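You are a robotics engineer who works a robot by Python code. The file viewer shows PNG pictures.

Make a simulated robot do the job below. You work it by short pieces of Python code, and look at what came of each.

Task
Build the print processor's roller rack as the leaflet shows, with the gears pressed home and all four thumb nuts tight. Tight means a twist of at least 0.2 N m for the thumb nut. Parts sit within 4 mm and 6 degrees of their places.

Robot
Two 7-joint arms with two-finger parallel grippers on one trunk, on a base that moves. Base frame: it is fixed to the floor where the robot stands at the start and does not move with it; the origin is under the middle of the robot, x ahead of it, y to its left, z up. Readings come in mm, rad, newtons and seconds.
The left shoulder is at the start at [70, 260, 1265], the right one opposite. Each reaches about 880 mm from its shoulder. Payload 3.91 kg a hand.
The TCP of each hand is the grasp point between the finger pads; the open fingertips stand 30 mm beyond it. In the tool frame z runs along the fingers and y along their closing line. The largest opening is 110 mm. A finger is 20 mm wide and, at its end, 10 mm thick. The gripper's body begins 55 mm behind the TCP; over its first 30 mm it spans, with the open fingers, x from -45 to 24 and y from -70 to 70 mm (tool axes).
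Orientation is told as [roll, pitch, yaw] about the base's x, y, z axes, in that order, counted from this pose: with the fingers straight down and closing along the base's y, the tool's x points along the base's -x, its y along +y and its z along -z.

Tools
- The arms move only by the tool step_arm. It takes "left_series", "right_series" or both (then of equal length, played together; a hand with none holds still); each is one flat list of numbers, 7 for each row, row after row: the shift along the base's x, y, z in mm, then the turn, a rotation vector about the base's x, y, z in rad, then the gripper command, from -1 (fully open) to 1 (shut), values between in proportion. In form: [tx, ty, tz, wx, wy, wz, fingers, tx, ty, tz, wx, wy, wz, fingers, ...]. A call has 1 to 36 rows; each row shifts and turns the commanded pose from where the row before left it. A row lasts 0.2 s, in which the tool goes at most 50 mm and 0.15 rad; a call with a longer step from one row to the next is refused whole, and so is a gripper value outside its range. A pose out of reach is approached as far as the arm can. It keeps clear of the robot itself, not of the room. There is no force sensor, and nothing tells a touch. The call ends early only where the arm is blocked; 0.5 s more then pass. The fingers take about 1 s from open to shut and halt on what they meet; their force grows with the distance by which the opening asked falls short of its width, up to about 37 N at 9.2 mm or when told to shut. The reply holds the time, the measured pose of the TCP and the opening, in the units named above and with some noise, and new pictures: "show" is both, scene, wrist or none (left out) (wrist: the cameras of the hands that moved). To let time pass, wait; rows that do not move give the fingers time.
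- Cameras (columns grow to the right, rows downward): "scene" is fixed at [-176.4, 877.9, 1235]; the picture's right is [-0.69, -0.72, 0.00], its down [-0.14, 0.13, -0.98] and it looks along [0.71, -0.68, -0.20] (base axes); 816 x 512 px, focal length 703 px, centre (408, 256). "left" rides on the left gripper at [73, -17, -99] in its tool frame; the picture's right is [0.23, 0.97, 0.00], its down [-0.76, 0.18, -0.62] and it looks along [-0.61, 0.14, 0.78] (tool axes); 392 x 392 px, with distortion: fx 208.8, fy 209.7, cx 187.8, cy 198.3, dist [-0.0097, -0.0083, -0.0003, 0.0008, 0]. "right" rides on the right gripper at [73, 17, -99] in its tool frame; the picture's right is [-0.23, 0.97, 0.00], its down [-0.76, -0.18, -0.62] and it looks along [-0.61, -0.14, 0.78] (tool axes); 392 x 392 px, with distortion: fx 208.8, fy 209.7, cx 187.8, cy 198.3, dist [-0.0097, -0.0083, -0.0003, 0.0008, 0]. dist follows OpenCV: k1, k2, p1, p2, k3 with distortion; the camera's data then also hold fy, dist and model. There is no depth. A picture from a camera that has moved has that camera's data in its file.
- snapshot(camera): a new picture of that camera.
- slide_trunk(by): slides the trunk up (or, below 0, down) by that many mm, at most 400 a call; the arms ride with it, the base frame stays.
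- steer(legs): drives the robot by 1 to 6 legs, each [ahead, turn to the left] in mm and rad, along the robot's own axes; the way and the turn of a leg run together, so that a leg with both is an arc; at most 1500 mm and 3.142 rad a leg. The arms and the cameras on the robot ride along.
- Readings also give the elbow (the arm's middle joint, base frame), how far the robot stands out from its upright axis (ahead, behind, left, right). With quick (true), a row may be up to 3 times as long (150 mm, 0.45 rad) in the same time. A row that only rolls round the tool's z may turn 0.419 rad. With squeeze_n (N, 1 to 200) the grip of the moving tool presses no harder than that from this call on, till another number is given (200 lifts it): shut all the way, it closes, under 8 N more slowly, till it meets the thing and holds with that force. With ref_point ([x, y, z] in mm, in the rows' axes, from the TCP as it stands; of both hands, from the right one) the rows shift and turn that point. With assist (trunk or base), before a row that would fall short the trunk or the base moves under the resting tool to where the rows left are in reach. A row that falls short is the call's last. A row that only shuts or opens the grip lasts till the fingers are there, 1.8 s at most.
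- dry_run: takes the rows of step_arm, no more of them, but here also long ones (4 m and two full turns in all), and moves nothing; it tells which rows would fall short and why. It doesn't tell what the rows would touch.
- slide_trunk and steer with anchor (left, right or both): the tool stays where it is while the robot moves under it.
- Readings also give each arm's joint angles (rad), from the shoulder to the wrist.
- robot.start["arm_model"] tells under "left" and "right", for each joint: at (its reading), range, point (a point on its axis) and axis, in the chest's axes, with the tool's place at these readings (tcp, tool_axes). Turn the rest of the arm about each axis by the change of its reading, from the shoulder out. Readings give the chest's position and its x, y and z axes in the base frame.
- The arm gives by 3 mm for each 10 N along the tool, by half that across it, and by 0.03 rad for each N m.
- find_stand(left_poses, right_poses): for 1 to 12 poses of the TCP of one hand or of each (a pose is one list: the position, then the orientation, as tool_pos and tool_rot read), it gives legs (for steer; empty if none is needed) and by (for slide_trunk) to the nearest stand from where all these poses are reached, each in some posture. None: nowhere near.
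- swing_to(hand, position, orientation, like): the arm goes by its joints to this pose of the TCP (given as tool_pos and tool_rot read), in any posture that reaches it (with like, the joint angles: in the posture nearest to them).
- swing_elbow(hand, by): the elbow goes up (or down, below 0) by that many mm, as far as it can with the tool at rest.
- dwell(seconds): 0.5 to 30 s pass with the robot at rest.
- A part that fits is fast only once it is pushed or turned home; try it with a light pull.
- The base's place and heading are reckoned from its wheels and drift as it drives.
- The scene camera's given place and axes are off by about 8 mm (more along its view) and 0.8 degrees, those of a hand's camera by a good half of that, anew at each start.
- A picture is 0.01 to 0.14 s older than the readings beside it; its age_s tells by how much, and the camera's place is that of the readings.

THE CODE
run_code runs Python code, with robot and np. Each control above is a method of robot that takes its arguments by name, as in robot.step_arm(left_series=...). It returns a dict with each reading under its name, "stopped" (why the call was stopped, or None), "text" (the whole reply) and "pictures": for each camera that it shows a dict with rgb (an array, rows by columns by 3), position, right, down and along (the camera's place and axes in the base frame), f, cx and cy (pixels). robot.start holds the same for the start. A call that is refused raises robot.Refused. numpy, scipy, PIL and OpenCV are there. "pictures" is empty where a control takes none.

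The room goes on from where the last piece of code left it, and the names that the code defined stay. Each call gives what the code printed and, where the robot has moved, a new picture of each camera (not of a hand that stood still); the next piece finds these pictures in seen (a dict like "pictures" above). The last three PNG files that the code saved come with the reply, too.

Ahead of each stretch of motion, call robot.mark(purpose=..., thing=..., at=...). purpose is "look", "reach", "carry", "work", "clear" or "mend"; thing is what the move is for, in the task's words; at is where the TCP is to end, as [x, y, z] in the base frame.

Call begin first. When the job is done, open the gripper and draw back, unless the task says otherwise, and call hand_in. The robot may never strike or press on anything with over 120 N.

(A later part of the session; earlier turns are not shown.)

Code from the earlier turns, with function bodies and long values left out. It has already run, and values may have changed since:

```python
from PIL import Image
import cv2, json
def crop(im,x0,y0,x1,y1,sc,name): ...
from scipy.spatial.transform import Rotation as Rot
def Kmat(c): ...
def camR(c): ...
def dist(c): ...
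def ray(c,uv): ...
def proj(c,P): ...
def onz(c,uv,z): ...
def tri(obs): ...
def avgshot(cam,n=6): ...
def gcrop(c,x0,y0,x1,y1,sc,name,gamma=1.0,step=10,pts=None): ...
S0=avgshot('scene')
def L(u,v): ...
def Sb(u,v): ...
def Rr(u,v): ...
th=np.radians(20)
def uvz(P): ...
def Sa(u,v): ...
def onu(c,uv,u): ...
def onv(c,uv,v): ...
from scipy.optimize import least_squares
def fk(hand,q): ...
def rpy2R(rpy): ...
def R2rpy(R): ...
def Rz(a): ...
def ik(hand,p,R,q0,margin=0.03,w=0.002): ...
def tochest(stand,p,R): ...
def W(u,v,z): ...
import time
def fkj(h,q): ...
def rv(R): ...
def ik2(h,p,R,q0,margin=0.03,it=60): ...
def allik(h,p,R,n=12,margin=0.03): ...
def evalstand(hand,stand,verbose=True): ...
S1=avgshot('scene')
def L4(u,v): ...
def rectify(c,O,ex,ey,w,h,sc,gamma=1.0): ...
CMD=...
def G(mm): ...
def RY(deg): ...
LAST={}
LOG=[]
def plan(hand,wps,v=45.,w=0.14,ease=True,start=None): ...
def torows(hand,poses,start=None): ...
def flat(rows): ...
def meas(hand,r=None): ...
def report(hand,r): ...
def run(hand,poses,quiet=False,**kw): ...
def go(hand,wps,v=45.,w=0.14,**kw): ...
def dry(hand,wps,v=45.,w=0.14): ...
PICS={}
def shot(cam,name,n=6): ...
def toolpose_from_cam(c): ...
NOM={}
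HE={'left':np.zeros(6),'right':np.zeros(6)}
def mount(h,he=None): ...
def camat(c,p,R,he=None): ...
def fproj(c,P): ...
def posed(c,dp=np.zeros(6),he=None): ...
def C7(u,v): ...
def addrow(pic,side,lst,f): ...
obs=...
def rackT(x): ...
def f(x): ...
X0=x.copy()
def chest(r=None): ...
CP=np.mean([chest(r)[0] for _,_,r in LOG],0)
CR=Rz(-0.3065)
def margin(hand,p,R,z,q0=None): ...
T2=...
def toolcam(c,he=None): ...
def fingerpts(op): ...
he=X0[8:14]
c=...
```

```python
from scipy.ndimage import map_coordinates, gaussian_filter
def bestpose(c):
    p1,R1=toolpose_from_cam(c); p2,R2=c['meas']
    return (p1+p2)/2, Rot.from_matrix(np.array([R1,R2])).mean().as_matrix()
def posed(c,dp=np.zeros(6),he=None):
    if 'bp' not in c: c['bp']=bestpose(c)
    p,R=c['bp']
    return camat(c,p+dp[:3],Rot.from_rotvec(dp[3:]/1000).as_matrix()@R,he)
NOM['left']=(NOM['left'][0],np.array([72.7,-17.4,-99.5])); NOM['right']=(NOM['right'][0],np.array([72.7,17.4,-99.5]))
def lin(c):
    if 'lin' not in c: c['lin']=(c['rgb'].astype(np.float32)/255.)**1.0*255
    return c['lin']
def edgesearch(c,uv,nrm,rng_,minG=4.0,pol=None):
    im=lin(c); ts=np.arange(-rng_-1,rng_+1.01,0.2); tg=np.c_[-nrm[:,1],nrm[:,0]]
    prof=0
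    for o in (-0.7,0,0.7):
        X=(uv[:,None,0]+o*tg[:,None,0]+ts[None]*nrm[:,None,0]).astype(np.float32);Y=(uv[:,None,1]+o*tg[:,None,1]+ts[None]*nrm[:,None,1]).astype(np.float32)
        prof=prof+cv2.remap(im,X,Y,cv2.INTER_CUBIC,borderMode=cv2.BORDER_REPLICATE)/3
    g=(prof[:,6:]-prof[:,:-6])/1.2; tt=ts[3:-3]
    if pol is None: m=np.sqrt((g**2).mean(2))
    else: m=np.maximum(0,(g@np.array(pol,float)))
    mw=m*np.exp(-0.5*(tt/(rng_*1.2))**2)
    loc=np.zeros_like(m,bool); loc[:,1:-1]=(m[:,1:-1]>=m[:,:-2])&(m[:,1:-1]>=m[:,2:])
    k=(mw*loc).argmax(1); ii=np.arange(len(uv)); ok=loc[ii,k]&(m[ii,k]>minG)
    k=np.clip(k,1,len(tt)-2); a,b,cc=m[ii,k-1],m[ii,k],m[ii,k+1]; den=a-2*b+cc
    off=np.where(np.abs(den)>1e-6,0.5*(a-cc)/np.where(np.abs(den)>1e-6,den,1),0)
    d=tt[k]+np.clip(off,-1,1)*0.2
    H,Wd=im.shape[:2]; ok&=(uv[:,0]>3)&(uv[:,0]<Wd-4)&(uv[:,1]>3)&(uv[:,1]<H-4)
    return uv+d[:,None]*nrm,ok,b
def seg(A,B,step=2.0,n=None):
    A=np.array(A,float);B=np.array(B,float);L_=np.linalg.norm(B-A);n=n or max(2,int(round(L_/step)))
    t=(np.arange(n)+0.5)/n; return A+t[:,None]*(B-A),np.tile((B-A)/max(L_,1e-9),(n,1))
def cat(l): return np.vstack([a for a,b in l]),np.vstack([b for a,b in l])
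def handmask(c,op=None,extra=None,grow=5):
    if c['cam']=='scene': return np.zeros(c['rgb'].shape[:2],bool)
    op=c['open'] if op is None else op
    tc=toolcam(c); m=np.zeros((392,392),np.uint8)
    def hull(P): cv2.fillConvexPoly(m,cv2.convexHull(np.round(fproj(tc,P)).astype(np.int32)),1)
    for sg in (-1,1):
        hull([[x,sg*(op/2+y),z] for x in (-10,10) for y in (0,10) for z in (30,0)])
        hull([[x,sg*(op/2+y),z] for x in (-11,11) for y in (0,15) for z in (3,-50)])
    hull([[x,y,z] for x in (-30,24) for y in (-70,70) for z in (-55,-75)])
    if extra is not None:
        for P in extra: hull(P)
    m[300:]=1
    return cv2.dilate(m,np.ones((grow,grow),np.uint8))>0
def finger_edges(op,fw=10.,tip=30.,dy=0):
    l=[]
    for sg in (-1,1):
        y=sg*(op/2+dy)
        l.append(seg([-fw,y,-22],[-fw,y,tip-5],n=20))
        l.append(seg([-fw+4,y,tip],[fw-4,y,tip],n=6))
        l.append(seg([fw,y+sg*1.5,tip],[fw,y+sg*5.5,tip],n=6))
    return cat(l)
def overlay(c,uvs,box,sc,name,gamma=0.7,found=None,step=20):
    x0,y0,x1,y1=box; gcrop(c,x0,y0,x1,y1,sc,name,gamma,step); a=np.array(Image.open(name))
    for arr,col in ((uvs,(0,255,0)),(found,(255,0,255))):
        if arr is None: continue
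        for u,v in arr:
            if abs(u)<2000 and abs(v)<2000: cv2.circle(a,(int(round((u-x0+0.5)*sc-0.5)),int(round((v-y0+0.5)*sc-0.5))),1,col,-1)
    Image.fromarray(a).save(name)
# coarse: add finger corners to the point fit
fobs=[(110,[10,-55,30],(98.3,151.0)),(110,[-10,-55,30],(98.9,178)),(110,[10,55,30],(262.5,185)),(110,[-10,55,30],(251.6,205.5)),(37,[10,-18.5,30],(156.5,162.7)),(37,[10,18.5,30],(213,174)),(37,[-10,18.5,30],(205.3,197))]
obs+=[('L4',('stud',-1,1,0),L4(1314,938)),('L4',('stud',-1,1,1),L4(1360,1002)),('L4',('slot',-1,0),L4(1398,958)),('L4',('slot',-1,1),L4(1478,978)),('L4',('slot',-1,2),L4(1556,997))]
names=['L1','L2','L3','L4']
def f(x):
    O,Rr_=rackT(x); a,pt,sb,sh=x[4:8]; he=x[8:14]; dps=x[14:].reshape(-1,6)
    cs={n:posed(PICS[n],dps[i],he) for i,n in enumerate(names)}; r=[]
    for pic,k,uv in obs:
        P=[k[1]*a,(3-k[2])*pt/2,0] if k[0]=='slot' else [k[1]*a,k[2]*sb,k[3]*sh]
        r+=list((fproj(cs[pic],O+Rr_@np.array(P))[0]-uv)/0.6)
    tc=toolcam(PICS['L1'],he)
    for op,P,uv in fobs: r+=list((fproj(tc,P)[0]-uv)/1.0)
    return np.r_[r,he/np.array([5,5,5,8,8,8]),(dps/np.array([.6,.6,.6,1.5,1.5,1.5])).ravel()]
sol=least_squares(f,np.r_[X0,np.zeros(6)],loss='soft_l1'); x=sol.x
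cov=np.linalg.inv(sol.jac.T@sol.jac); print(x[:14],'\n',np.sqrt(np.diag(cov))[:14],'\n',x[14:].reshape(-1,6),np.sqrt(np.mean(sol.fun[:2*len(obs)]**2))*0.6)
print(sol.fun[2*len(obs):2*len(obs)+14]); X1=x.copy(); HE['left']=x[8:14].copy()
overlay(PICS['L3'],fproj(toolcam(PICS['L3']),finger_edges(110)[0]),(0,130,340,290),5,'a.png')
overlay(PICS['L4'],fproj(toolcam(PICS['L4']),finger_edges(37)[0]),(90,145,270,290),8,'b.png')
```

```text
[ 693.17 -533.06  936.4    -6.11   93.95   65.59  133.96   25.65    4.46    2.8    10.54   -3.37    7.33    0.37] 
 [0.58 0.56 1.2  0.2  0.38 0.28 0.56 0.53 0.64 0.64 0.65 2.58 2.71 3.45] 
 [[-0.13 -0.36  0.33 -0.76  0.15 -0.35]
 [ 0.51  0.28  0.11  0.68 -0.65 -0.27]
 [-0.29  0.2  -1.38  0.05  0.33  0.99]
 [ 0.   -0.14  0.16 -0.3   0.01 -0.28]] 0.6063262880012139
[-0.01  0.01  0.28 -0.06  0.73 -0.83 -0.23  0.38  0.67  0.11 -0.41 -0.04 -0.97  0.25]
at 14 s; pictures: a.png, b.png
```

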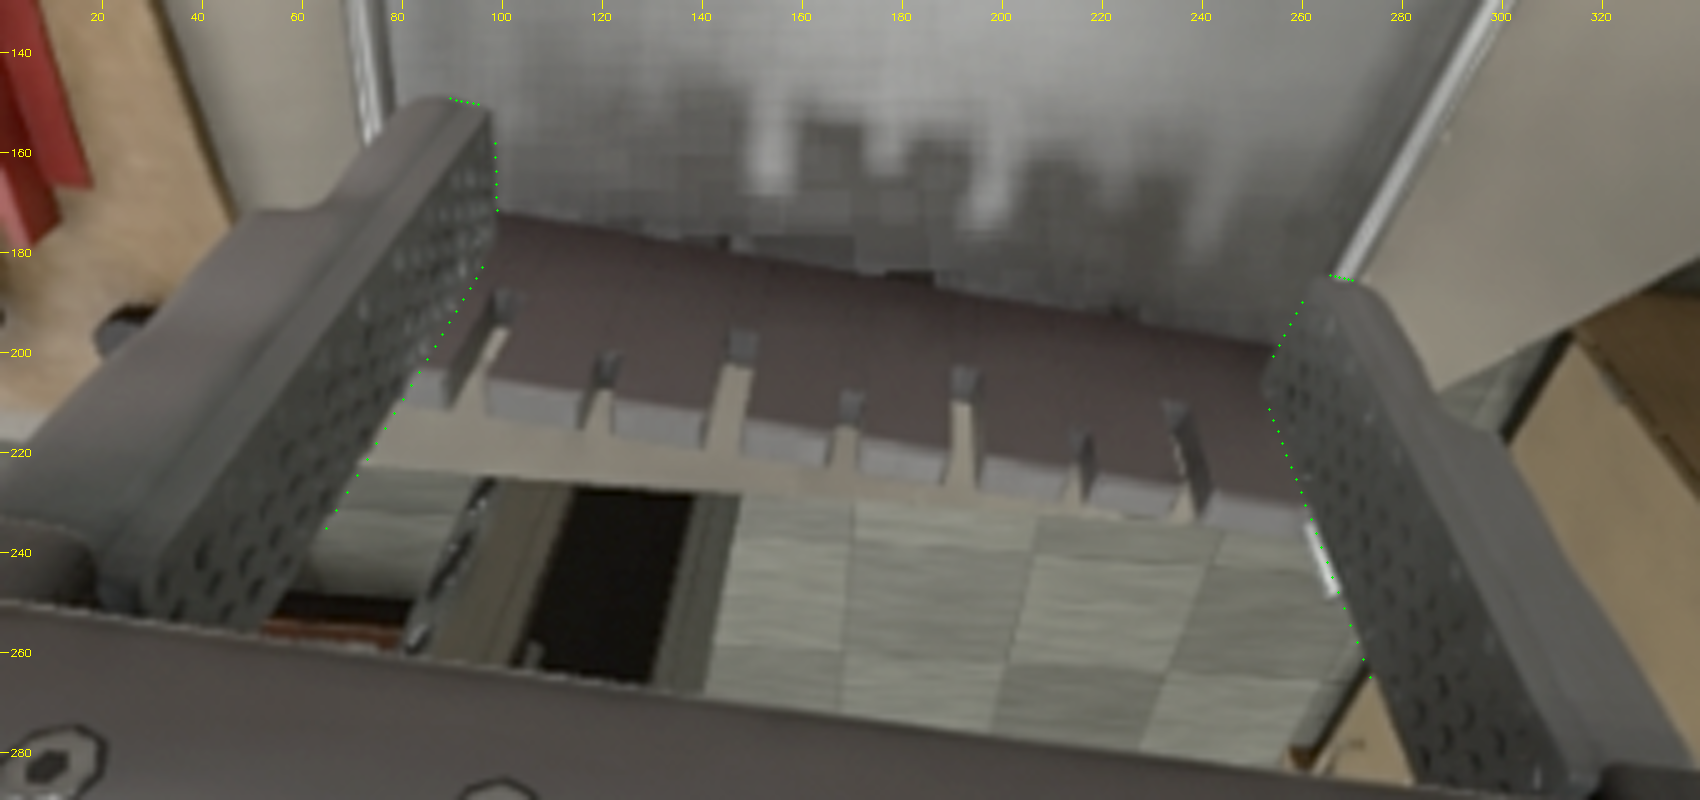

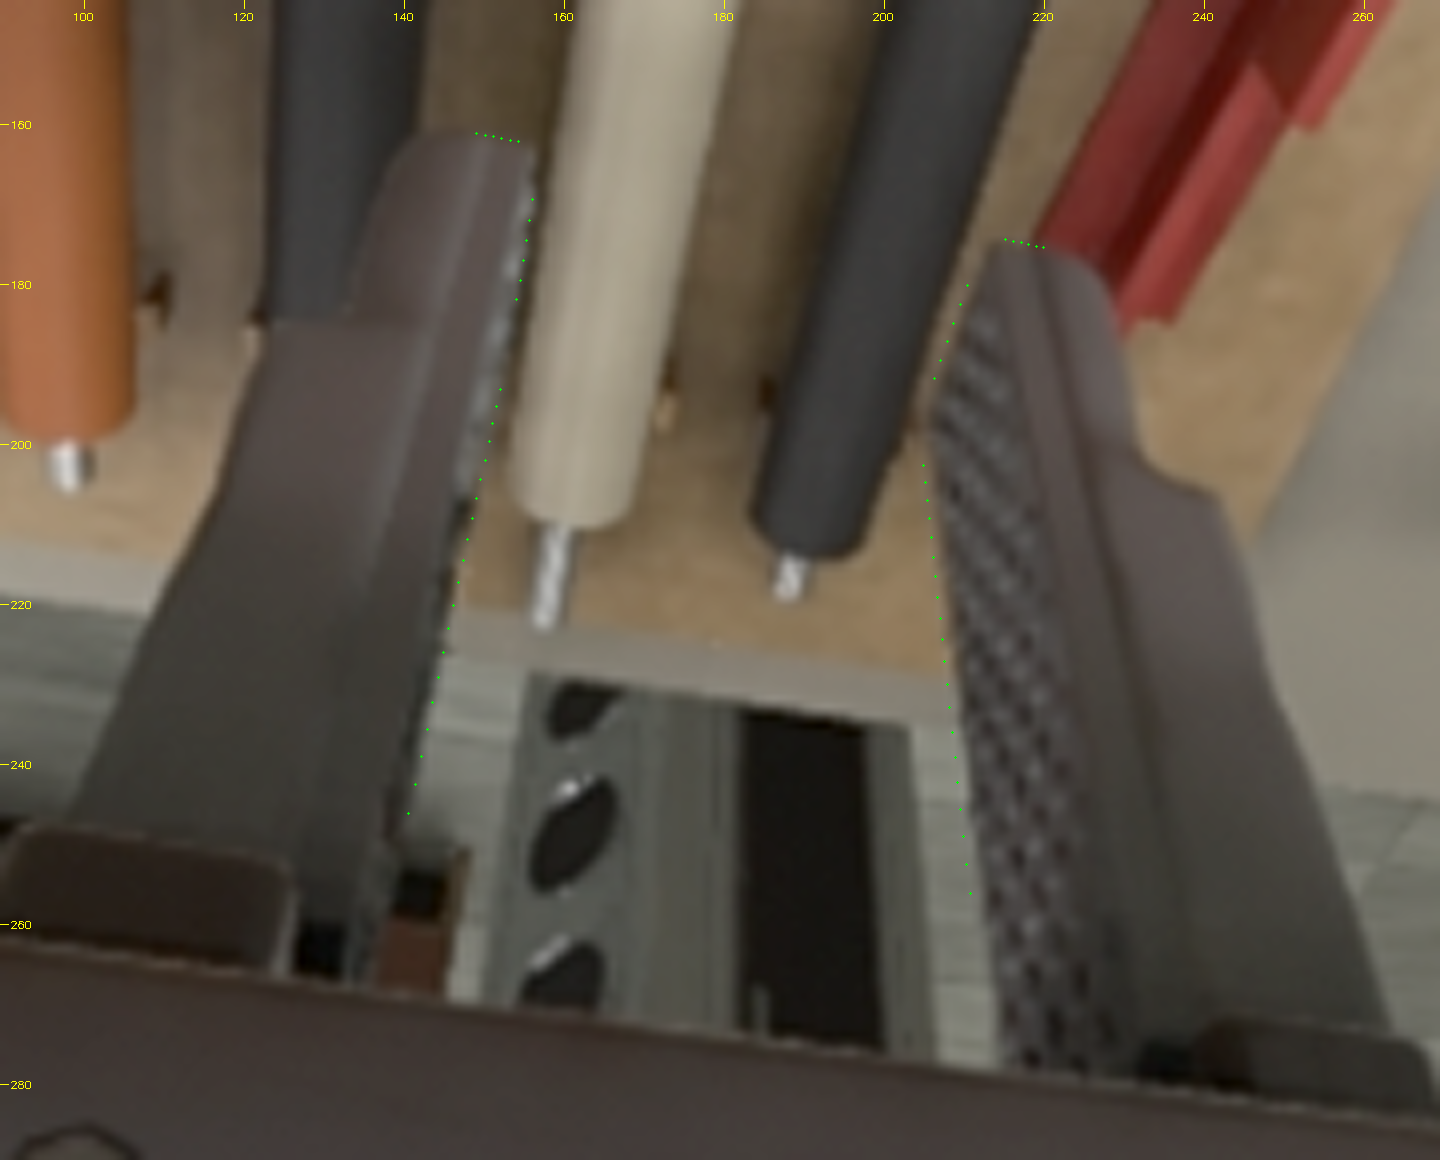

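```python
PAR={}; PRI={}
def setp(k,v,sig=None):
    PAR[k]=float(v)
    if sig is not None: PRI[k]=(float(v),sig)
for i,k in enumerate(['tx','ty','tz','rx','ry','rz']):
    setp('left_'+k,0,5 if i<3 else 8); PAR['left_'+k]=HE['left'][i]
    setp('right_'+k,0,5 if i<3 else 8)
for k,v,sg in [('ru',693.2,5),('rv',-533,5),('rz',936.4,5),('ryaw',-6.1,1),('rrx',0,0.5),('rry',0,0.5),('ai',87.5,2),('ao',100.5,2),('pitch',65.8,1),('hl',149,3),('wd',8.8,1),('ws',6.8,1),('ch',1.5,0.4),('dd',39,4),('ds',20,4),('sb',134,2),('sh',25.6,2),('fw',10,0.3),('fdy',0.3,0.4)]: setp(k,v,sg)
SUF=['tx','ty','tz','rx','ry','rz']
def hev(p,h): return np.array([p[h+'_'+k] for k in SUF])
def ensure(n):
    if n+'_tx' not in PAR:
        for i,k in enumerate(SUF): setp(n+'_'+k,0,0.6 if i<3 else 1.5)
def pcam(p,n):
    c=PICS[n]
    if c['cam']=='scene':
        d=dict(c); dp=hev(p,'scene'); d['position']=c['position']+dp[:3]; d['right'],d['down'],d['along']=(Rot.from_rotvec(dp[3:]/1000).as_matrix()@camR(c).T).T; return d
    return posed(c,hev(p,n),hev(p,c['cam']))
for i,k in enumerate(SUF): setp('scene_'+k,0,10 if i<3 else 14)
def ptool(p,n):
    c=PICS[n]; dp=hev(p,n)
    if 'bp' not in c: c['bp']=bestpose(c)
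    return c['bp'][0]+dp[:3],Rot.from_rotvec(dp[3:]/1000).as_matrix()@c['bp'][1]
def rackF(p): return W(p['ru'],p['rv'],p['rz']),Rz(th+np.radians(p['ryaw']))@Rot.from_rotvec([p['rrx']/1000,p['rry']/1000,0]).as_matrix()
def xf(F,PT): return PT[0]@F[1].T+F[0],PT[1]@F[1].T
def rack_top(p,cam=None,n=None):
    l=[]; pt=p['pitch']
    bs=[(3-i)*pt/2 for i in range(7)]; ws=[p['wd'] if i%2==0 else p['ws'] for i in range(7)]
    lim=[p['hl']-24]+[x for b,w in zip(bs,ws) for x in (b+w/2+3,b-w/2-3)]+[-p['hl']+24]
    for sd in (1,-1):
        for j in range(8):
            for a in (p['ai'],p['ao']): l.append(seg([sd*a,lim[2*j],0],[sd*a,lim[2*j+1],0],n=5))
        for b,w in zip(bs,ws):
            for e in (1,-1): l.append(seg([sd*(p['ai']+2),b+e*w/2,-p['ch']],[sd*(p['ao']-2),b+e*w/2,-p['ch']],n=4))
    return xf(rackF(p),cat(l))
def rack_top_ok(p,cam):
    P,T=rack_top(p); O,R=rackF(p); d=(cam['position']-P)@R; Q=(P-O)@R; short=np.abs(T@R[:,0])>0.9
    pt=p['pitch']; e=np.sign(Q[:,1]-np.round(Q[:,1]/(pt/2))*pt/2)
    return ~short|(d[:,1]*e<0.7*d[:,2])
def rack_slots(p,cam=None,n=None):
    l=[]; pt=p['pitch']
    for sd in (1,-1):
        for a in (p['ai'],p['ao']):
            for i in range(7):
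                b=(3-i)*pt/2; w,dp=(p['wd'],p['dd']) if i%2==0 else (p['ws'],p['ds'])
                for e in (1,-1): l.append(seg([sd*a,b+e*w/2,-4],[sd*a,b+e*w/2,-dp+3],n=5))
                l.append(seg([sd*a,b-w/2+2,-dp],[sd*a,b+w/2-2,-dp],n=2))
    return xf(rackF(p),cat(l))
def rack_slots_ok(p,cam):
    P,T=rack_slots(p); O,R=rackF(p); d=(cam['position']-P)@R; Q=(P-O)@R
    nrm=np.sign(Q[:,0])*np.where(np.abs(Q[:,0])>(p['ai']+p['ao'])/2,1,-1)
    return d[:,0]*nrm>0.3*np.linalg.norm(d,axis=1)
def fingers(p,cam,n):
    return xf(ptool(p,n),finger_edges(PICS[n]['open'],p['fw'],30,p['fdy']))
def cyl_sil(A,B,r,campos,n):
    P,T=seg(A,B,n=n); d=campos-P; d=d-T*(d*T).sum(1)[:,None]; D=np.linalg.norm(d,axis=1)[:,None]; d/=D; s_=np.cross(T,d)
    k=r/D; return np.vstack([P+r*(d*k+sg*s_*np.sqrt(1-k*k)) for sg in (1,-1)]),np.vstack([T,T])
def arc(C,e1,e2,r,a0,a1,n):
    a=np.radians(a0+(a1-a0)*(np.arange(n)+0.5)/n)[:,None]
    return C+r*(np.cos(a)*e1+np.sin(a)*e2),-np.sin(a)*e1+np.cos(a)*e2
ZZ=np.array([0,0,1.])
def roller_edges(C,ax,r,hl,campos):
    ax=ax/np.linalg.norm(ax); d=campos-C; d=d-ax*(d@ax); d/=np.linalg.norm(d); sd=np.cross(ax,d)
    l=[cyl_sil(C-ax*(hl-4),C+ax*(hl-4),r,campos,28)]
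    for e in (1,-1):
        E=C+e*hl*ax
        if (campos-E)@ax*e<0: l.append(arc(E,d,sd,r,-60,60,10))
        else: l.append(cat([arc(E,d,sd,r,110,150,5),arc(E,d,sd,r,210,250,5)]))
    return cat(l)
def mk_roller(k):
    def fn(p,cam,n=None):
        y=th+np.radians(p[k+'yaw']); return roller_edges(W(p[k+'u'],p[k+'v'],p['rollz']),np.array([np.cos(y),np.sin(y),0]),p['rollr'],p['rollhl'],cam['position'])
    return fn
def collect(items,rng_,p=None):
    p=p or PAR; out=[]
    for it in items:
        n,fn=it[:2]; o=it[2] if len(it)>2 else {}
        if PICS[n]['cam']!='scene': ensure(n)
        cam=pcam(p,n); P,T=fn(p,cam,n); uv=fproj(cam,P); t=fproj(cam,P+0.2*T)-uv; t/=np.linalg.norm(t,axis=1)[:,None]+1e-12; nr=np.c_[-t[:,1],t[:,0]]
        front=(P-cam['position'])@cam['along']>0.45*np.linalg.norm(P-cam['position'],axis=1)
        uv=np.clip(uv,-50,2000)
        fd,ok,g=edgesearch(PICS[n],uv,nr,rng_,o.get('minG',4),o.get('pol')); ok&=front
        if not o.get('nomask'):
            m=PICS[n].get('mask'); m=handmask(PICS[n]) if m is None else m
            H,Wd=m.shape; ok&=~m[np.clip(uv[:,1].round().astype(int),0,H-1),np.clip(uv[:,0].round().astype(int),0,Wd-1)]
        if 'ok' in o: ok&=o['ok'](p,cam)
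        out.append(dict(n=n,fn=fn,idx=np.where(ok)[0],fd=fd[ok],nr=nr[ok],sig=o.get('sig',0.6),uv=uv[ok],all=uv))
    return out
def fit(items,free,rngs=(2.5,1.5,1.2),pts=(),verbose=True,commit=True):
    p=dict(PAR)
    for it in items:
        if PICS[it[0]]['cam']!='scene': ensure(it[0])
    for it in pts:
        if PICS[it[0]]['cam']!='scene': ensure(it[0])
    p=dict(PAR)
    fr=[]
    for k in free: fr+=[k[:-1]+'_'+s_ for s_ in SUF] if k.endswith('*') else [k]
    for rg in rngs:
        D=collect(items,rg,p)
        def res(x,split=False):
            q=dict(p); q.update(zip(fr,x)); cams={}; r=[]
            for d in D:
                if d['n'] not in cams: cams[d['n']]=pcam(q,d['n'])
                if len(d['idx'])==0: r.append(np.zeros(0)); continue
                cam=cams[d['n']]; P,_=d['fn'](q,cam,d['n']); r.append(((fproj(cam,P[d['idx']])-d['fd'])*d['nr']).sum(1)/d['sig'])
            if split: return r
            r=[np.sign(e)*np.sqrt(np.log1p((e/0.8)**2))*0.8 for e in r]
            for n,fn,uv,sg in pts:
                if n not in cams: cams[n]=pcam(q,n)
                r.append((fproj(cams[n],fn(q))[0]-uv)/sg)
            r.append(np.array([(q[k]-PRI[k][0])/PRI[k][1] for k in fr if k in PRI])); return np.concatenate(r)
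        x0=np.array([p[k] for k in fr]); sol=least_squares(lambda dx:res(x0+dx-1),np.ones(len(fr)),diff_step=1e-3,max_nfev=10); p.update(zip(fr,x0+sol.x-1))
    cov=np.linalg.pinv(sol.jac.T@sol.jac); sd=np.sqrt(np.diag(cov))
    if verbose:
        print(' '.join(f"{k}={p[k]:.2f}({s_:.2f})" for k,s_ in zip(fr,sd)))
        print('rms',[(d['n'],len(e),round(float(np.median(np.abs(e))*1.48*d['sig']),2)) for d,e in zip(D,res(np.array([p[k] for k in fr]),True)) if len(e)])
    if commit:
        PAR.update(p)
        for h in HE: HE[h]=hev(PAR,h)
    FIT['D']=collect(items,rngs[-1],p); FIT['p']=p
    return p
FIT={}
def showfit(n,box,sc,name,gamma=0.7):
    D=[d for d in FIT['D'] if d['n']==n]
    overlay(PICS[n],np.vstack([d['all'] for d in D]),box,sc,name,gamma,np.vstack([d['fd'] for d in D]))
def rack_items(n): return [(n,rack_top,dict(ok=rack_top_ok)),(n,rack_slots,dict(ok=rack_slots_ok,minG=3,sig=0.9))]
def studpt(sa,sb,top): return lambda p: rackF(p)[0]+rackF(p)[1]@np.array([sa*(p['ai']+p['ao'])/2,sb*p['sb'],top*p['sh']])
studobs=[(n,studpt(*k[1:]),np.array(uv),0.6) for n,k,uv in obs if k[0]=='stud' and k[3]==1]
items=sum([rack_items(n) for n in names],[])+[(n,fingers,dict(nomask=True,sig=0.8)) for n in names]
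t0=time.time()
RACKG=['ai','ao','pitch','wd','ws','ch','dd','ds','sb','sh']
fit(items,['left*','ru','rv','rz','ryaw','fw','fdy']+RACKG+[n+'*' for n in names],pts=studobs); print(time.time()-t0)
showfit('L2',(40,0,280,230),6,'a.png'); showfit('L3',(0,0,392,250),4,'b.png')
```

```text
left_tx=4.04(0.26) left_ty=2.23(0.26) left_tz=10.30(0.34) left_rx=-5.55(1.30) left_ry=9.52(1.43) left_rz=-2.80(1.54) ru=693.45(0.41) rv=-533.09(0.43) rz=937.41(0.79) ryaw=-5.95(0.10) fw=9.75(0.09) fdy=0.25(0.11) ai=87.46(0.25) ao=99.39(0.28) pitch=65.72(0.19) wd=9.11(0.13) ws=7.16(0.15) ch=1.39(0.27) dd=37.77(0.74) ds=17.86(0.90) sb=134.40(0.45) sh=25.40(0.46) L1_tx=-0.30(0.48) L1_ty=-0.66(0.47) L1_tz=0.16(0.47) L1_rx=-1.12(1.33) L1_ry=0.43(1.35) L1_rz=-0.12(1.14) L2_tx=0.38(0.39) L2_ty=0.23(0.41) L2_tz=-0.29(0.38) L2_rx=0.44(1.32) L2_ry=-1.07(1.28) L2_rz=-1.49(1.02) L3_tx=0.31(0.43) L3_ty=0.69(0.42) L3_tz=-0.19(0.37) L3_rx=0.60(1.30) L3_ry=0.04(1.31) L3_rz=1.53(1.00) L4_tx=-0.34(0.50) L4_ty=-0.21(0.58) L4_tz=0.31(0.53) L4_rx=-0.52(1.38) L4_ry=0.18(1.48) L4_rz=-0.60(1.36)
rms [('L1', 149, 0.41), ('L2', 240, 0.25), ('L2', 67, 0.4), ('L3', 247, 0.45), ('L3', 75, 0.44), ('L4', 38, 0.38), ('L4', 27, 0.46), ('L1', 64, 0.18), ('L2', 63, 0.24), ('L3', 47, 0.33), ('L4', 64, 0.37)]
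12.652867794036865
at 14 s; pictures: a.png, b.png
```

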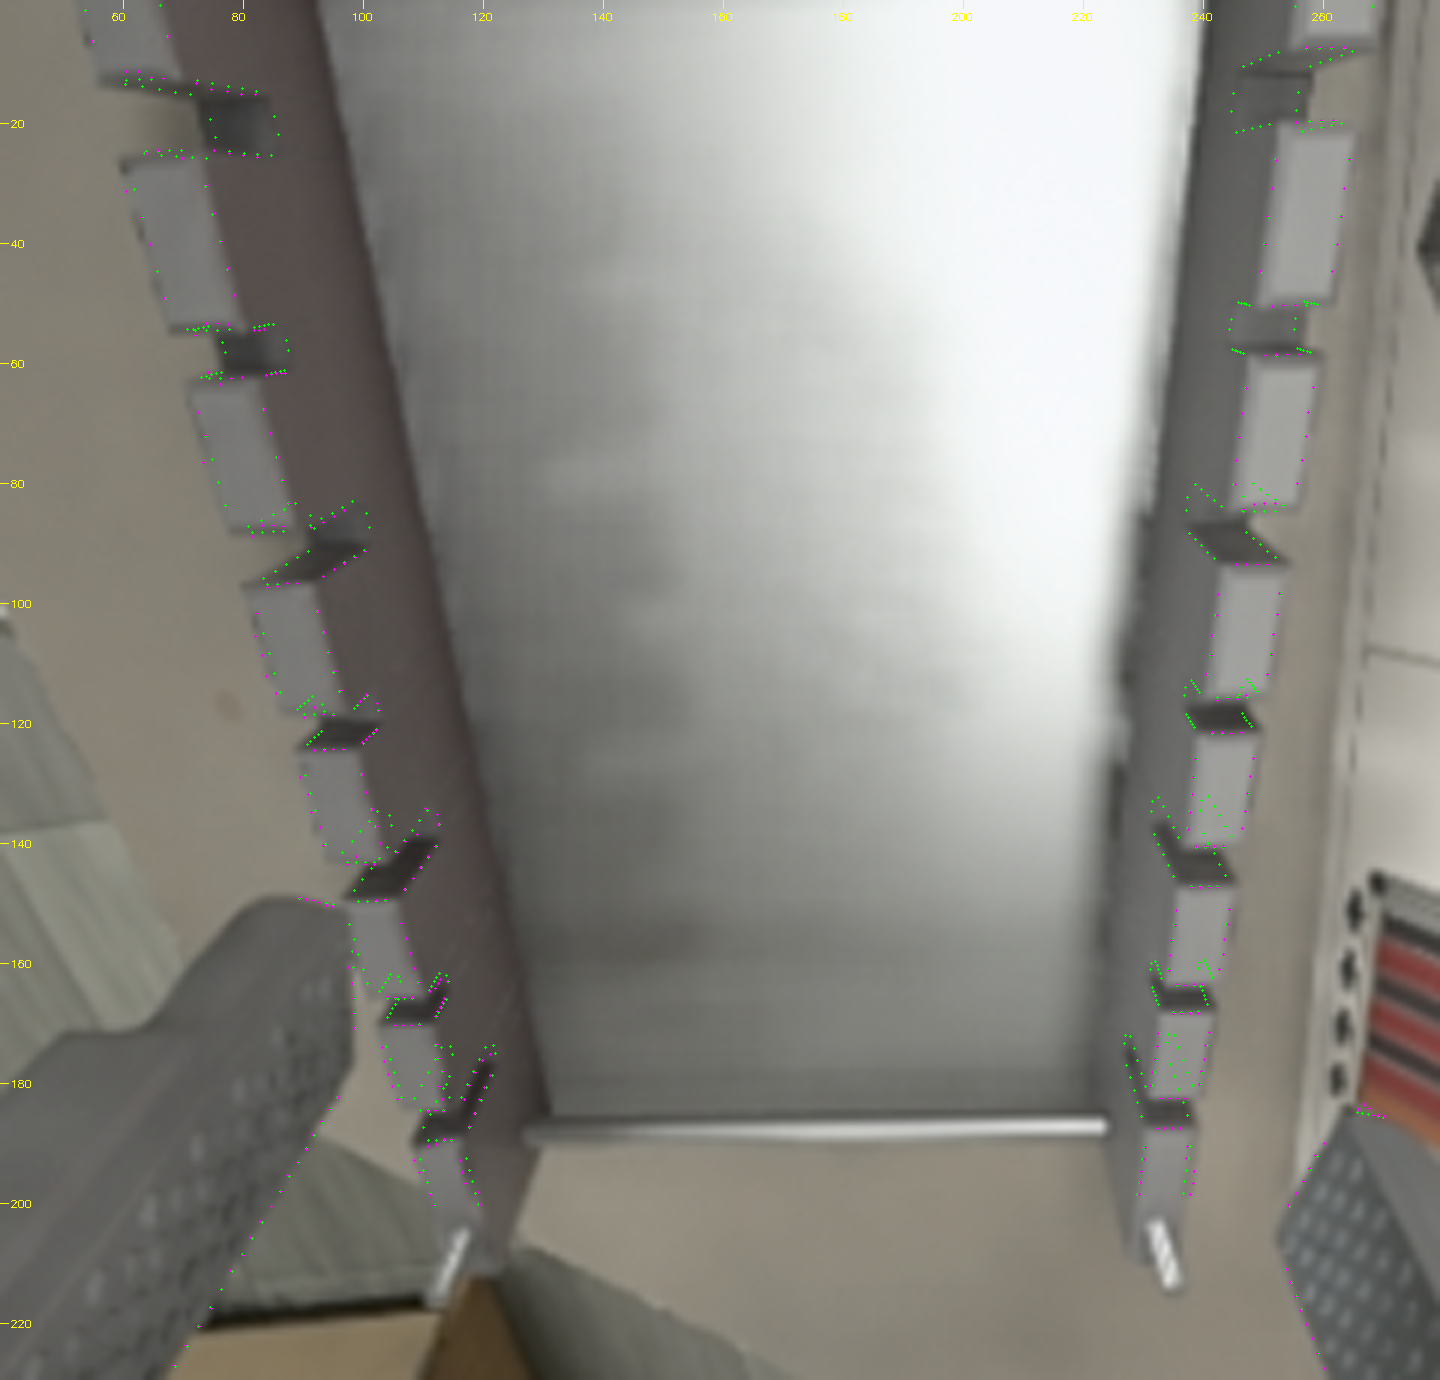

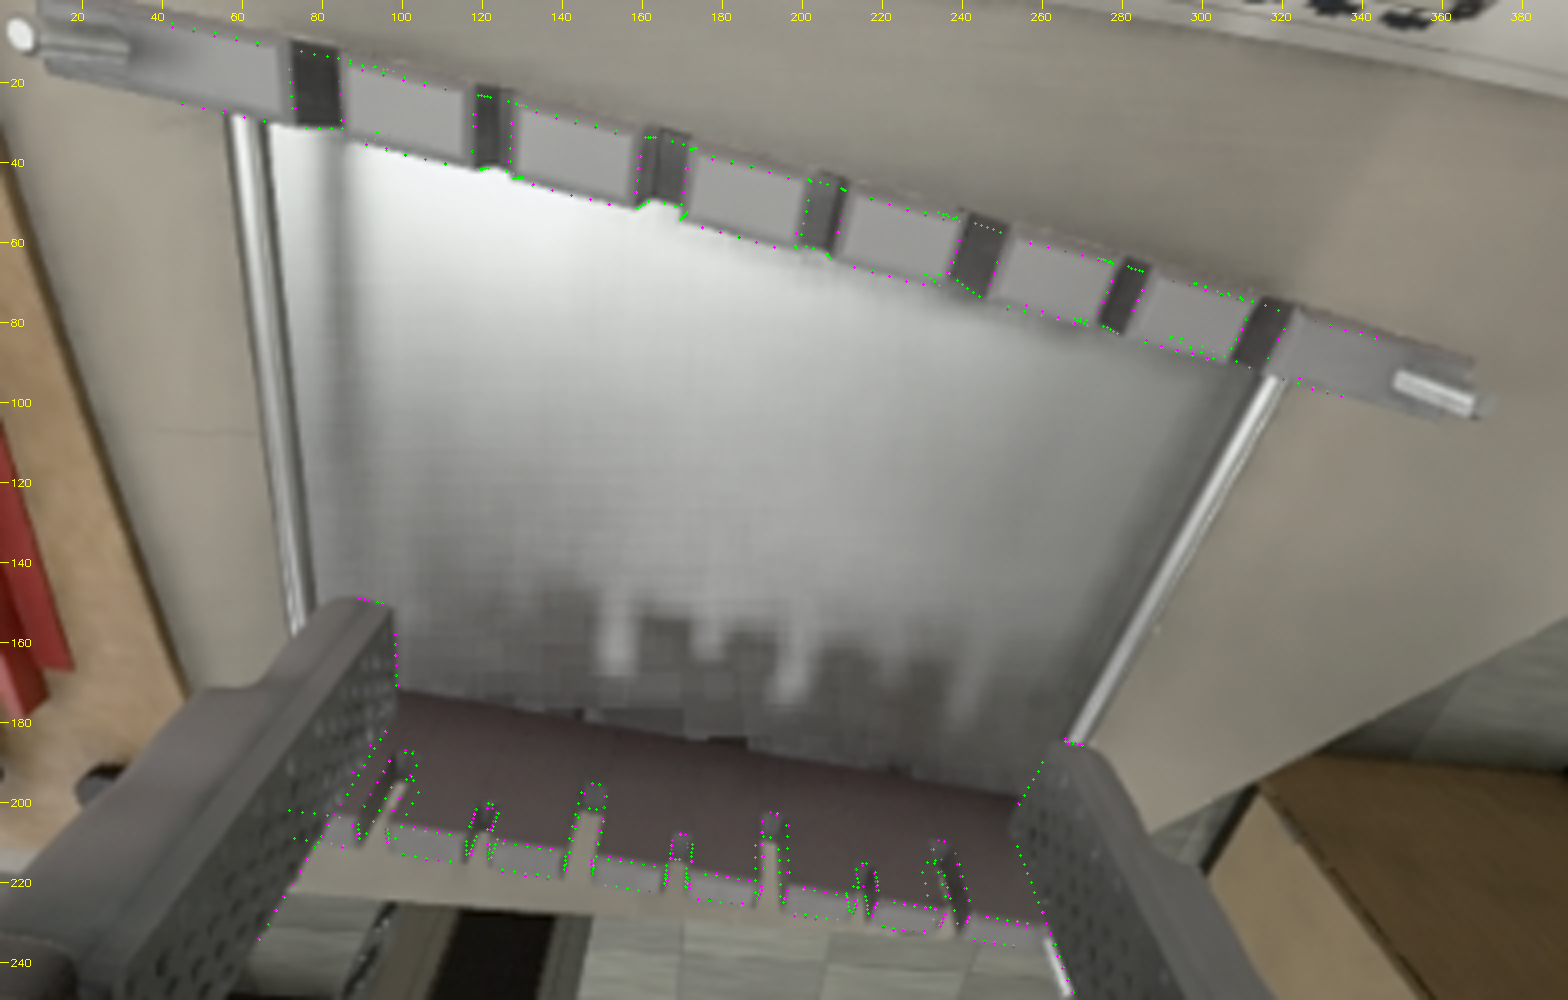

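```python
def rack_top(p,cam=None,n=None):
    l=[]; pt=p['pitch']
    bs=[(3-i)*pt/2 for i in range(7)]; ws=[p['wd'] if i%2==0 else p['ws'] for i in range(7)]
    lim=[p['hl']-24]+[x for b,w in zip(bs,ws) for x in (b+w/2+3,b-w/2-3)]+[-p['hl']+24]
    A=[];B=[]
    for sd in (1,-1):
        for j in range(8):
            for a in (p['ai']+0.6,p['ao']-0.6): A.append([sd*a,lim[2*j],-0.6]);B.append([sd*a,lim[2*j+1],-0.6])
        for b,w in zip(bs,ws):
            for e in (1,-1): A.append([sd*(p['ai']+2),b+e*w/2,-p['ch']]);B.append([sd*(p['ao']-2),b+e*w/2,-p['ch']])
    return xf(rackF(p),segs(A,B,4))
def segs(A,B,n):
    A=np.array(A,float);B=np.array(B,float);t=((np.arange(n)+0.5)/n)[None,:,None];D=B-A
    T=D/np.linalg.norm(D,axis=1)[:,None]
    return (A[:,None]+t*D[:,None]).reshape(-1,3),np.repeat(T,n,0)
def rack_slots(p,cam=None,n=None):
    A=[];B=[];A2=[];B2=[]; pt=p['pitch']
    for sd in (1,-1):
        for a in (p['ai'],p['ao']):
            for i in range(7):
                b=(3-i)*pt/2; w,dp=(p['wd'],p['dd']) if i%2==0 else (p['ws'],p['ds'])
                for e in (1,-1): A.append([sd*a,b+e*w/2,-4]);B.append([sd*a,b+e*w/2,-dp+3])
                A2.append([sd*a,b-w/2+2,-dp]);B2.append([sd*a,b+w/2-2,-dp])
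    return xf(rackF(p),cat([segs(A,B,4),segs(A2,B2,2)]))
S1['cam']='scene'; PICS['S1']=S1
# coarse roller points (tips), left cam L4 and scene
rl={'r1':(932,285,756,872,1393,256,982,198),'r2':(752,238,634,886,1396,291,937,224),'r3':(562,190,None,None,1318,316,887,250),'r4':(360,140,394,818,1276,350,832,279),'r5':(154,93,272,834,1274,394,777,311),'r6':(None,None,143,816,1226,433,712,343)}
setp('rollz',866,10)
pts_=[]
for k,t in rl.items():
    setp(k+'u',650,30);setp(k+'v',{'r1':-225,'r2':-180,'r3':-134,'r4':-88,'r5':-42,'r6':4}[k],30);setp(k+'yaw',0,2)
setp('sshaft',102,10);setp('lshaft',128,10)
def rtip(k,e):
    def fn(p):
        y=th+np.radians(p[k+'yaw']); ax=np.array([np.cos(y),np.sin(y),0]); L_=p['sshaft'] if e>0 else -(p['lshaft'] if k in('r2','r5','r6','r8') else p['sshaft'])
        return W(p[k+'u'],p[k+'v'],p['rollz'])+ax*L_
    return fn
for k,t in rl.items():
    if t[0]: pts_.append(('L4',rtip(k,1),np.array(L4(t[0],t[1])),0.8))
    if t[2]: pts_.append(('L4',rtip(k,-1),np.array(L4(t[2],t[3])),1.0))
    pts_.append(('S1',rtip(k,-1),np.array(Sb(t[4],t[5])),0.8)); pts_.append(('S1',rtip(k,1),np.array(Sb(t[6],t[7])),0.8))
sstud=[('S1',studpt(1,1,1),np.array(Sa(190,255)),0.8),('S1',studpt(1,-1,1),np.array(Sa(668,112)),0.8),('S1',studpt(-1,-1,1),np.array(Sa(1248,180)),0.8),('S1',studpt(-1,1,1),np.array(Sa(829,340)),0.8)]
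RK=[k+s_ for k in rl for s_ in ('u','v','yaw')]
fit([],['scene*','rollz','sshaft','lshaft']+RK,rngs=(1,1),pts=pts_+sstud)
setp('rollr',12.5,2);setp('rollhl',85,3)
fit([('L4',mk_roller(k)) for k in rl],['rollr','rollhl']+RK,rngs=(3,2),pts=pts_)
showfit('L4',(0,0,260,230),6,'a.png')
```

```text
scene_tx=2.29(6.69) scene_ty=8.58(3.96) scene_tz=10.04(4.57) scene_rx=-0.36(3.20) scene_ry=0.59(3.59) scene_rz=3.02(2.92) rollz=870.90(1.45) sshaft=101.98(0.68) lshaft=119.86(1.19) r1u=644.72(0.84) r1v=-228.38(0.87) r1yaw=0.45(0.45) r2u=644.26(0.93) r2v=-182.43(0.78) r2yaw=0.39(0.41) r3u=643.72(0.92) r3v=-136.66(1.58) r3yaw=0.33(0.85) r4u=643.39(0.89) r4v=-90.61(0.90) r4yaw=0.39(0.41) r5u=642.88(0.99) r5v=-45.05(1.05) r5yaw=0.22(0.38) r6u=642.59(1.72) r6v=1.41(1.96) r6yaw=0.44(0.68)
rms []
rollr=11.63(0.05) rollhl=84.73(0.12) r1u=645.00(0.19) r1v=-228.14(0.13) r1yaw=0.34(0.14) r2u=643.14(0.25) r2v=-182.61(0.12) r2yaw=0.38(0.13) r3u=644.21(0.20) r3v=-136.73(0.15) r3yaw=0.30(0.20) r4u=643.90(0.19) r4v=-91.81(0.12) r4yaw=0.43(0.14) r5u=641.80(0.21) r5v=-45.00(0.11) r5yaw=0.41(0.12) r6u=641.72(0.29) r6v=0.34(0.13) r6yaw=0.37(0.17)
rms [('L4', 64, 0.15), ('L4', 69, 0.18), ('L4', 48, 0.19), ('L4', 76, 0.37), ('L4', 76, 0.27), ('L4', 53, 0.18)]
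at 14 s; pictures: a.png
```

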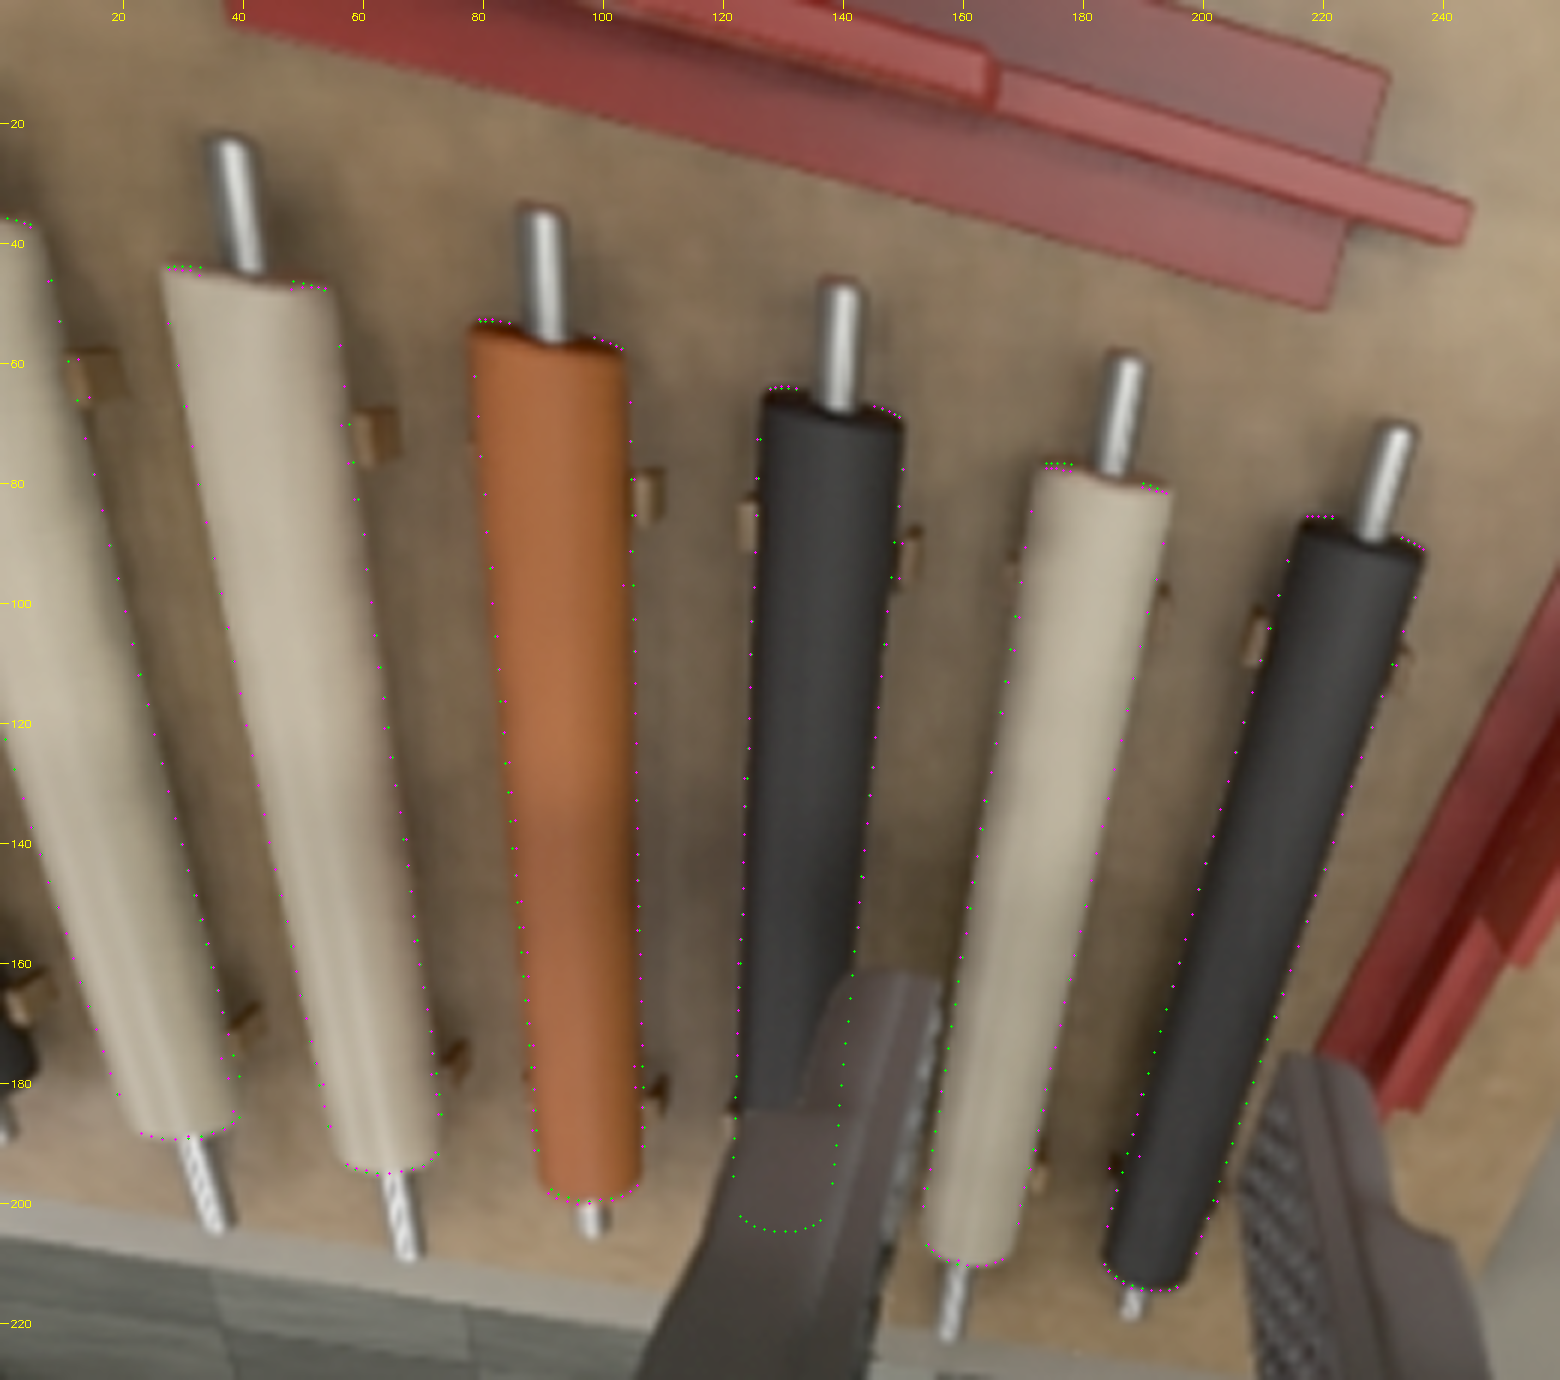

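```python
robot.mark(purpose='reach',thing='first cream roller',at=list(W(664.4,-182.5,892)))
go('left',[(W(664.4,-182.5,935),RY(-179.6),G(37))],v=35)
c=shot('left','L5'); print(uvz(bestpose(c)[0]))
fit([('L5',mk_roller(k)) for k in ('r1','r2','r3','r4')],['L5*'],rngs=(5,3,1.5))
showfit('L5',(0,0,392,290),4,'a.png')
```

```text
left t=15.2 at [ 664.7  -187.66  934.7 ] err [ 0.3  -5.16 -0.3 ] rot-err(mrad) [ 1. -1. -3.] open 37.3 q [ 2.02  1.42 -2.42  2.37 -1.24 -0.24 -0.03] chestz 1267.9 stopped None
[ 664.02 -188.46  935.16]
L5_tx=0.23(0.10) L5_ty=-0.41(0.11) L5_tz=0.09(0.12) L5_rx=-0.16(1.23) L5_ry=0.40(1.16) L5_rz=-1.03(0.62)
rms [('L5', 50, 0.18), ('L5', 68, 0.35), ('L5', 50, 0.37), ('L5', 76, 0.24)]
at 15 s; pictures: scene, left, a.png
```

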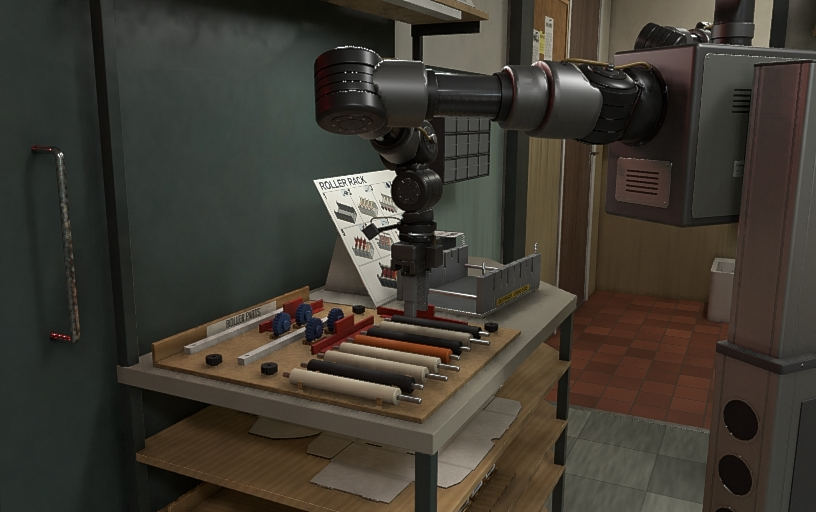

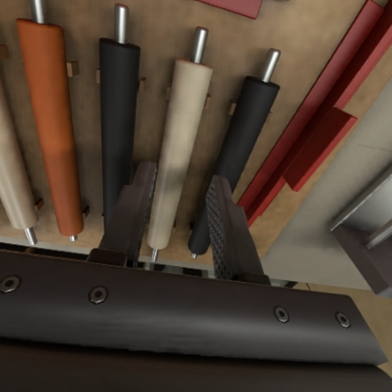

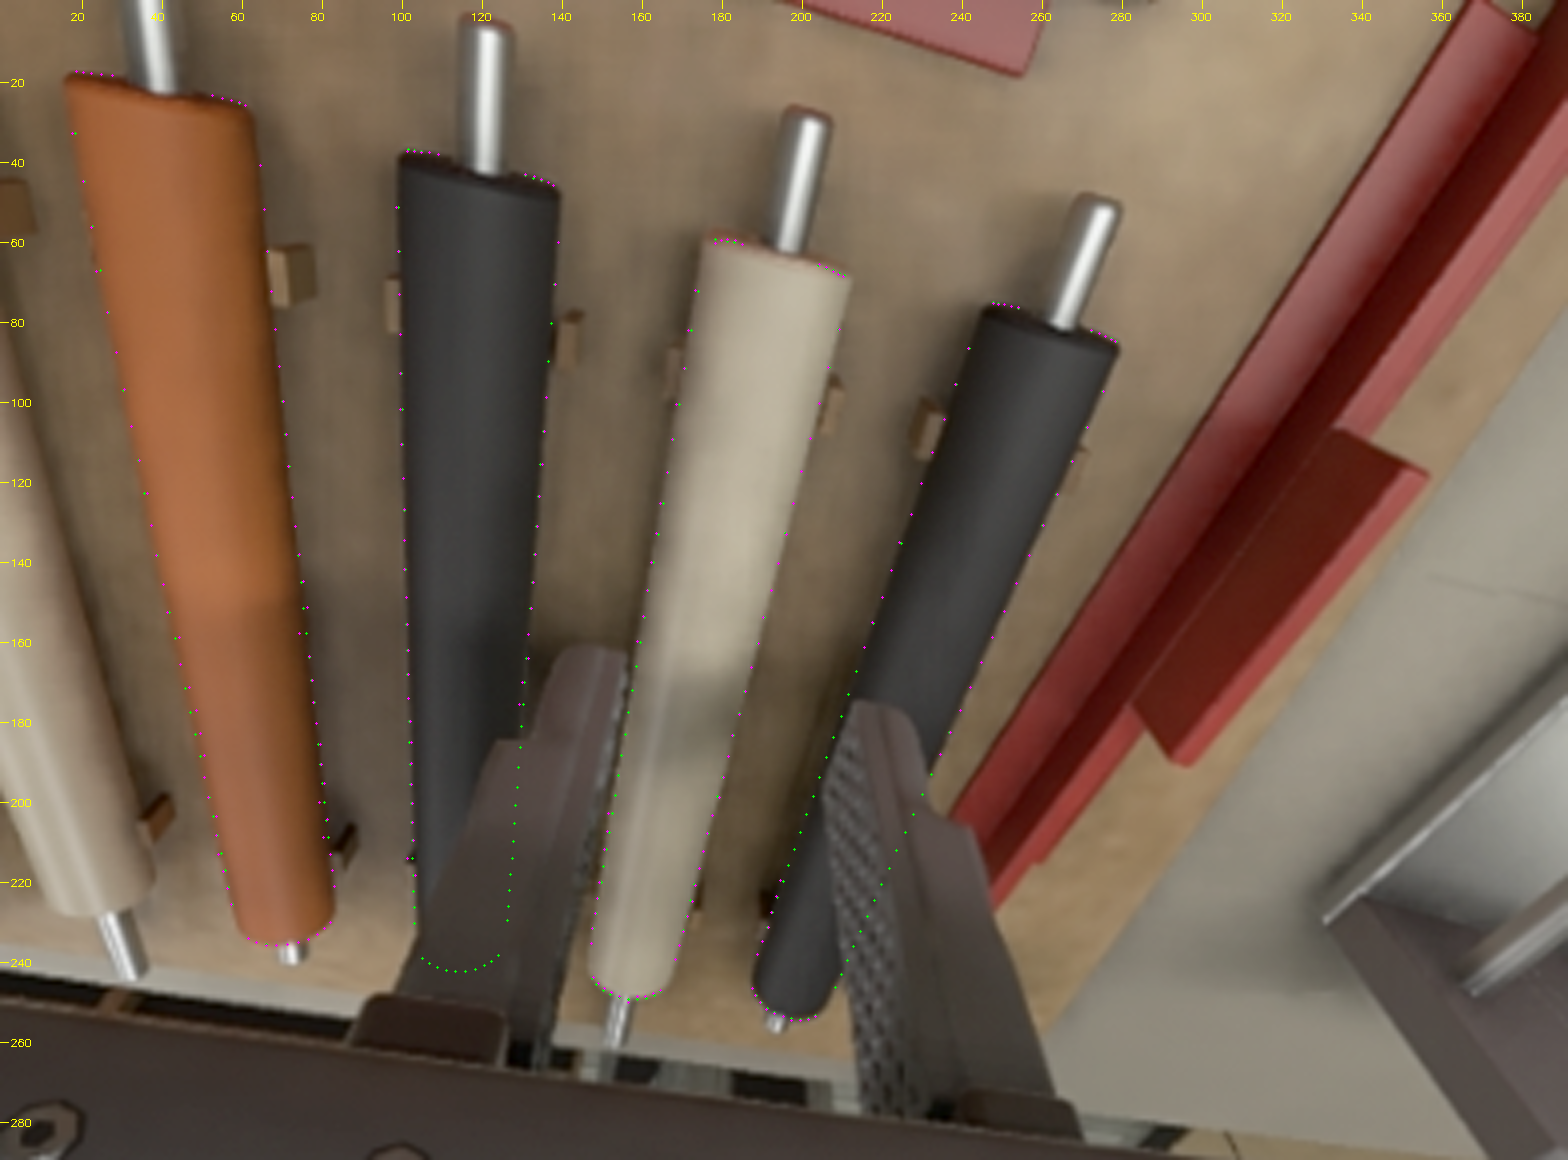

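```python
def roller_edges(C,ax,r,hl,campos):
    ax=ax/np.linalg.norm(ax); d=campos-C; d=d-ax*(d@ax); d/=np.linalg.norm(d); sd=np.cross(ax,d)
    l=[cyl_sil(C-ax*(hl-4),C+ax*(hl-4),r,campos,28)]
    for e in (1,-1):
        E=C+e*hl*ax; l.append(arc(E,d,sd,r-0.3,-60,60,14))
    return cat(l)
its=[(n,mk_roller(k)) for n in('L4','L5') for k in ('r1','r2','r3','r4','r5')]
fit(its,['rollr','rollhl','rollz','L4*','L5*']+RK[:15],rngs=(2,1.5),pts=pts_)
def sync(hand,n=None):
    if n is None: p,R=meas(hand)
    else: p,R=ptool(PAR,n)
    print('sync',uvz(p-CMD[hand]['p']),uvz(Rot.from_matrix(R@CMD[hand]['R'].T).as_rotvec()*1000).round(1))
    CMD[hand]['p']=p.copy(); CMD[hand]['R']=R.copy()
sync('left','L5')
showfit('L5',(0,0,392,290),4,'a.png')
```

```text
rollr=11.76(0.04) rollhl=85.53(0.16) rollz=870.60(0.34) L4_tx=-0.47(0.40) L4_ty=-0.03(0.38) L4_tz=0.07(0.42) L4_rx=-0.63(1.27) L4_ry=-0.45(1.30) L4_rz=0.25(1.12) L5_tx=0.42(0.38) L5_ty=-0.38(0.36) L5_tz=0.25(0.34) L5_rx=2.29(1.16) L5_ry=1.89(1.23) L5_rz=-0.33(1.13) r1u=645.22(0.36) r1v=-228.05(0.42) r1yaw=0.36(0.11) r2u=644.08(0.35) r2v=-182.43(0.40) r2yaw=0.46(0.09) r3u=644.57(0.36) r3v=-136.68(0.40) r3yaw=0.51(0.12) r4u=643.34(0.36) r4v=-91.32(0.41) r4yaw=0.41(0.10) r5u=642.55(0.39) r5v=-45.11(0.46) r5yaw=0.60(0.12)
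rms [('L4', 69, 0.16), ('L4', 73, 0.19), ('L4', 47, 0.21), ('L4', 84, 0.33), ('L4', 84, 0.31), ('L5', 59, 0.23), ('L5', 73, 0.16), ('L5', 54, 0.26), ('L5', 84, 0.32), ('L5', 39, 0.27)]
sync [-0.11 -6.46  0.41] [ 3.1  1.9 -4.6]
at 15 s; pictures: a.png
```

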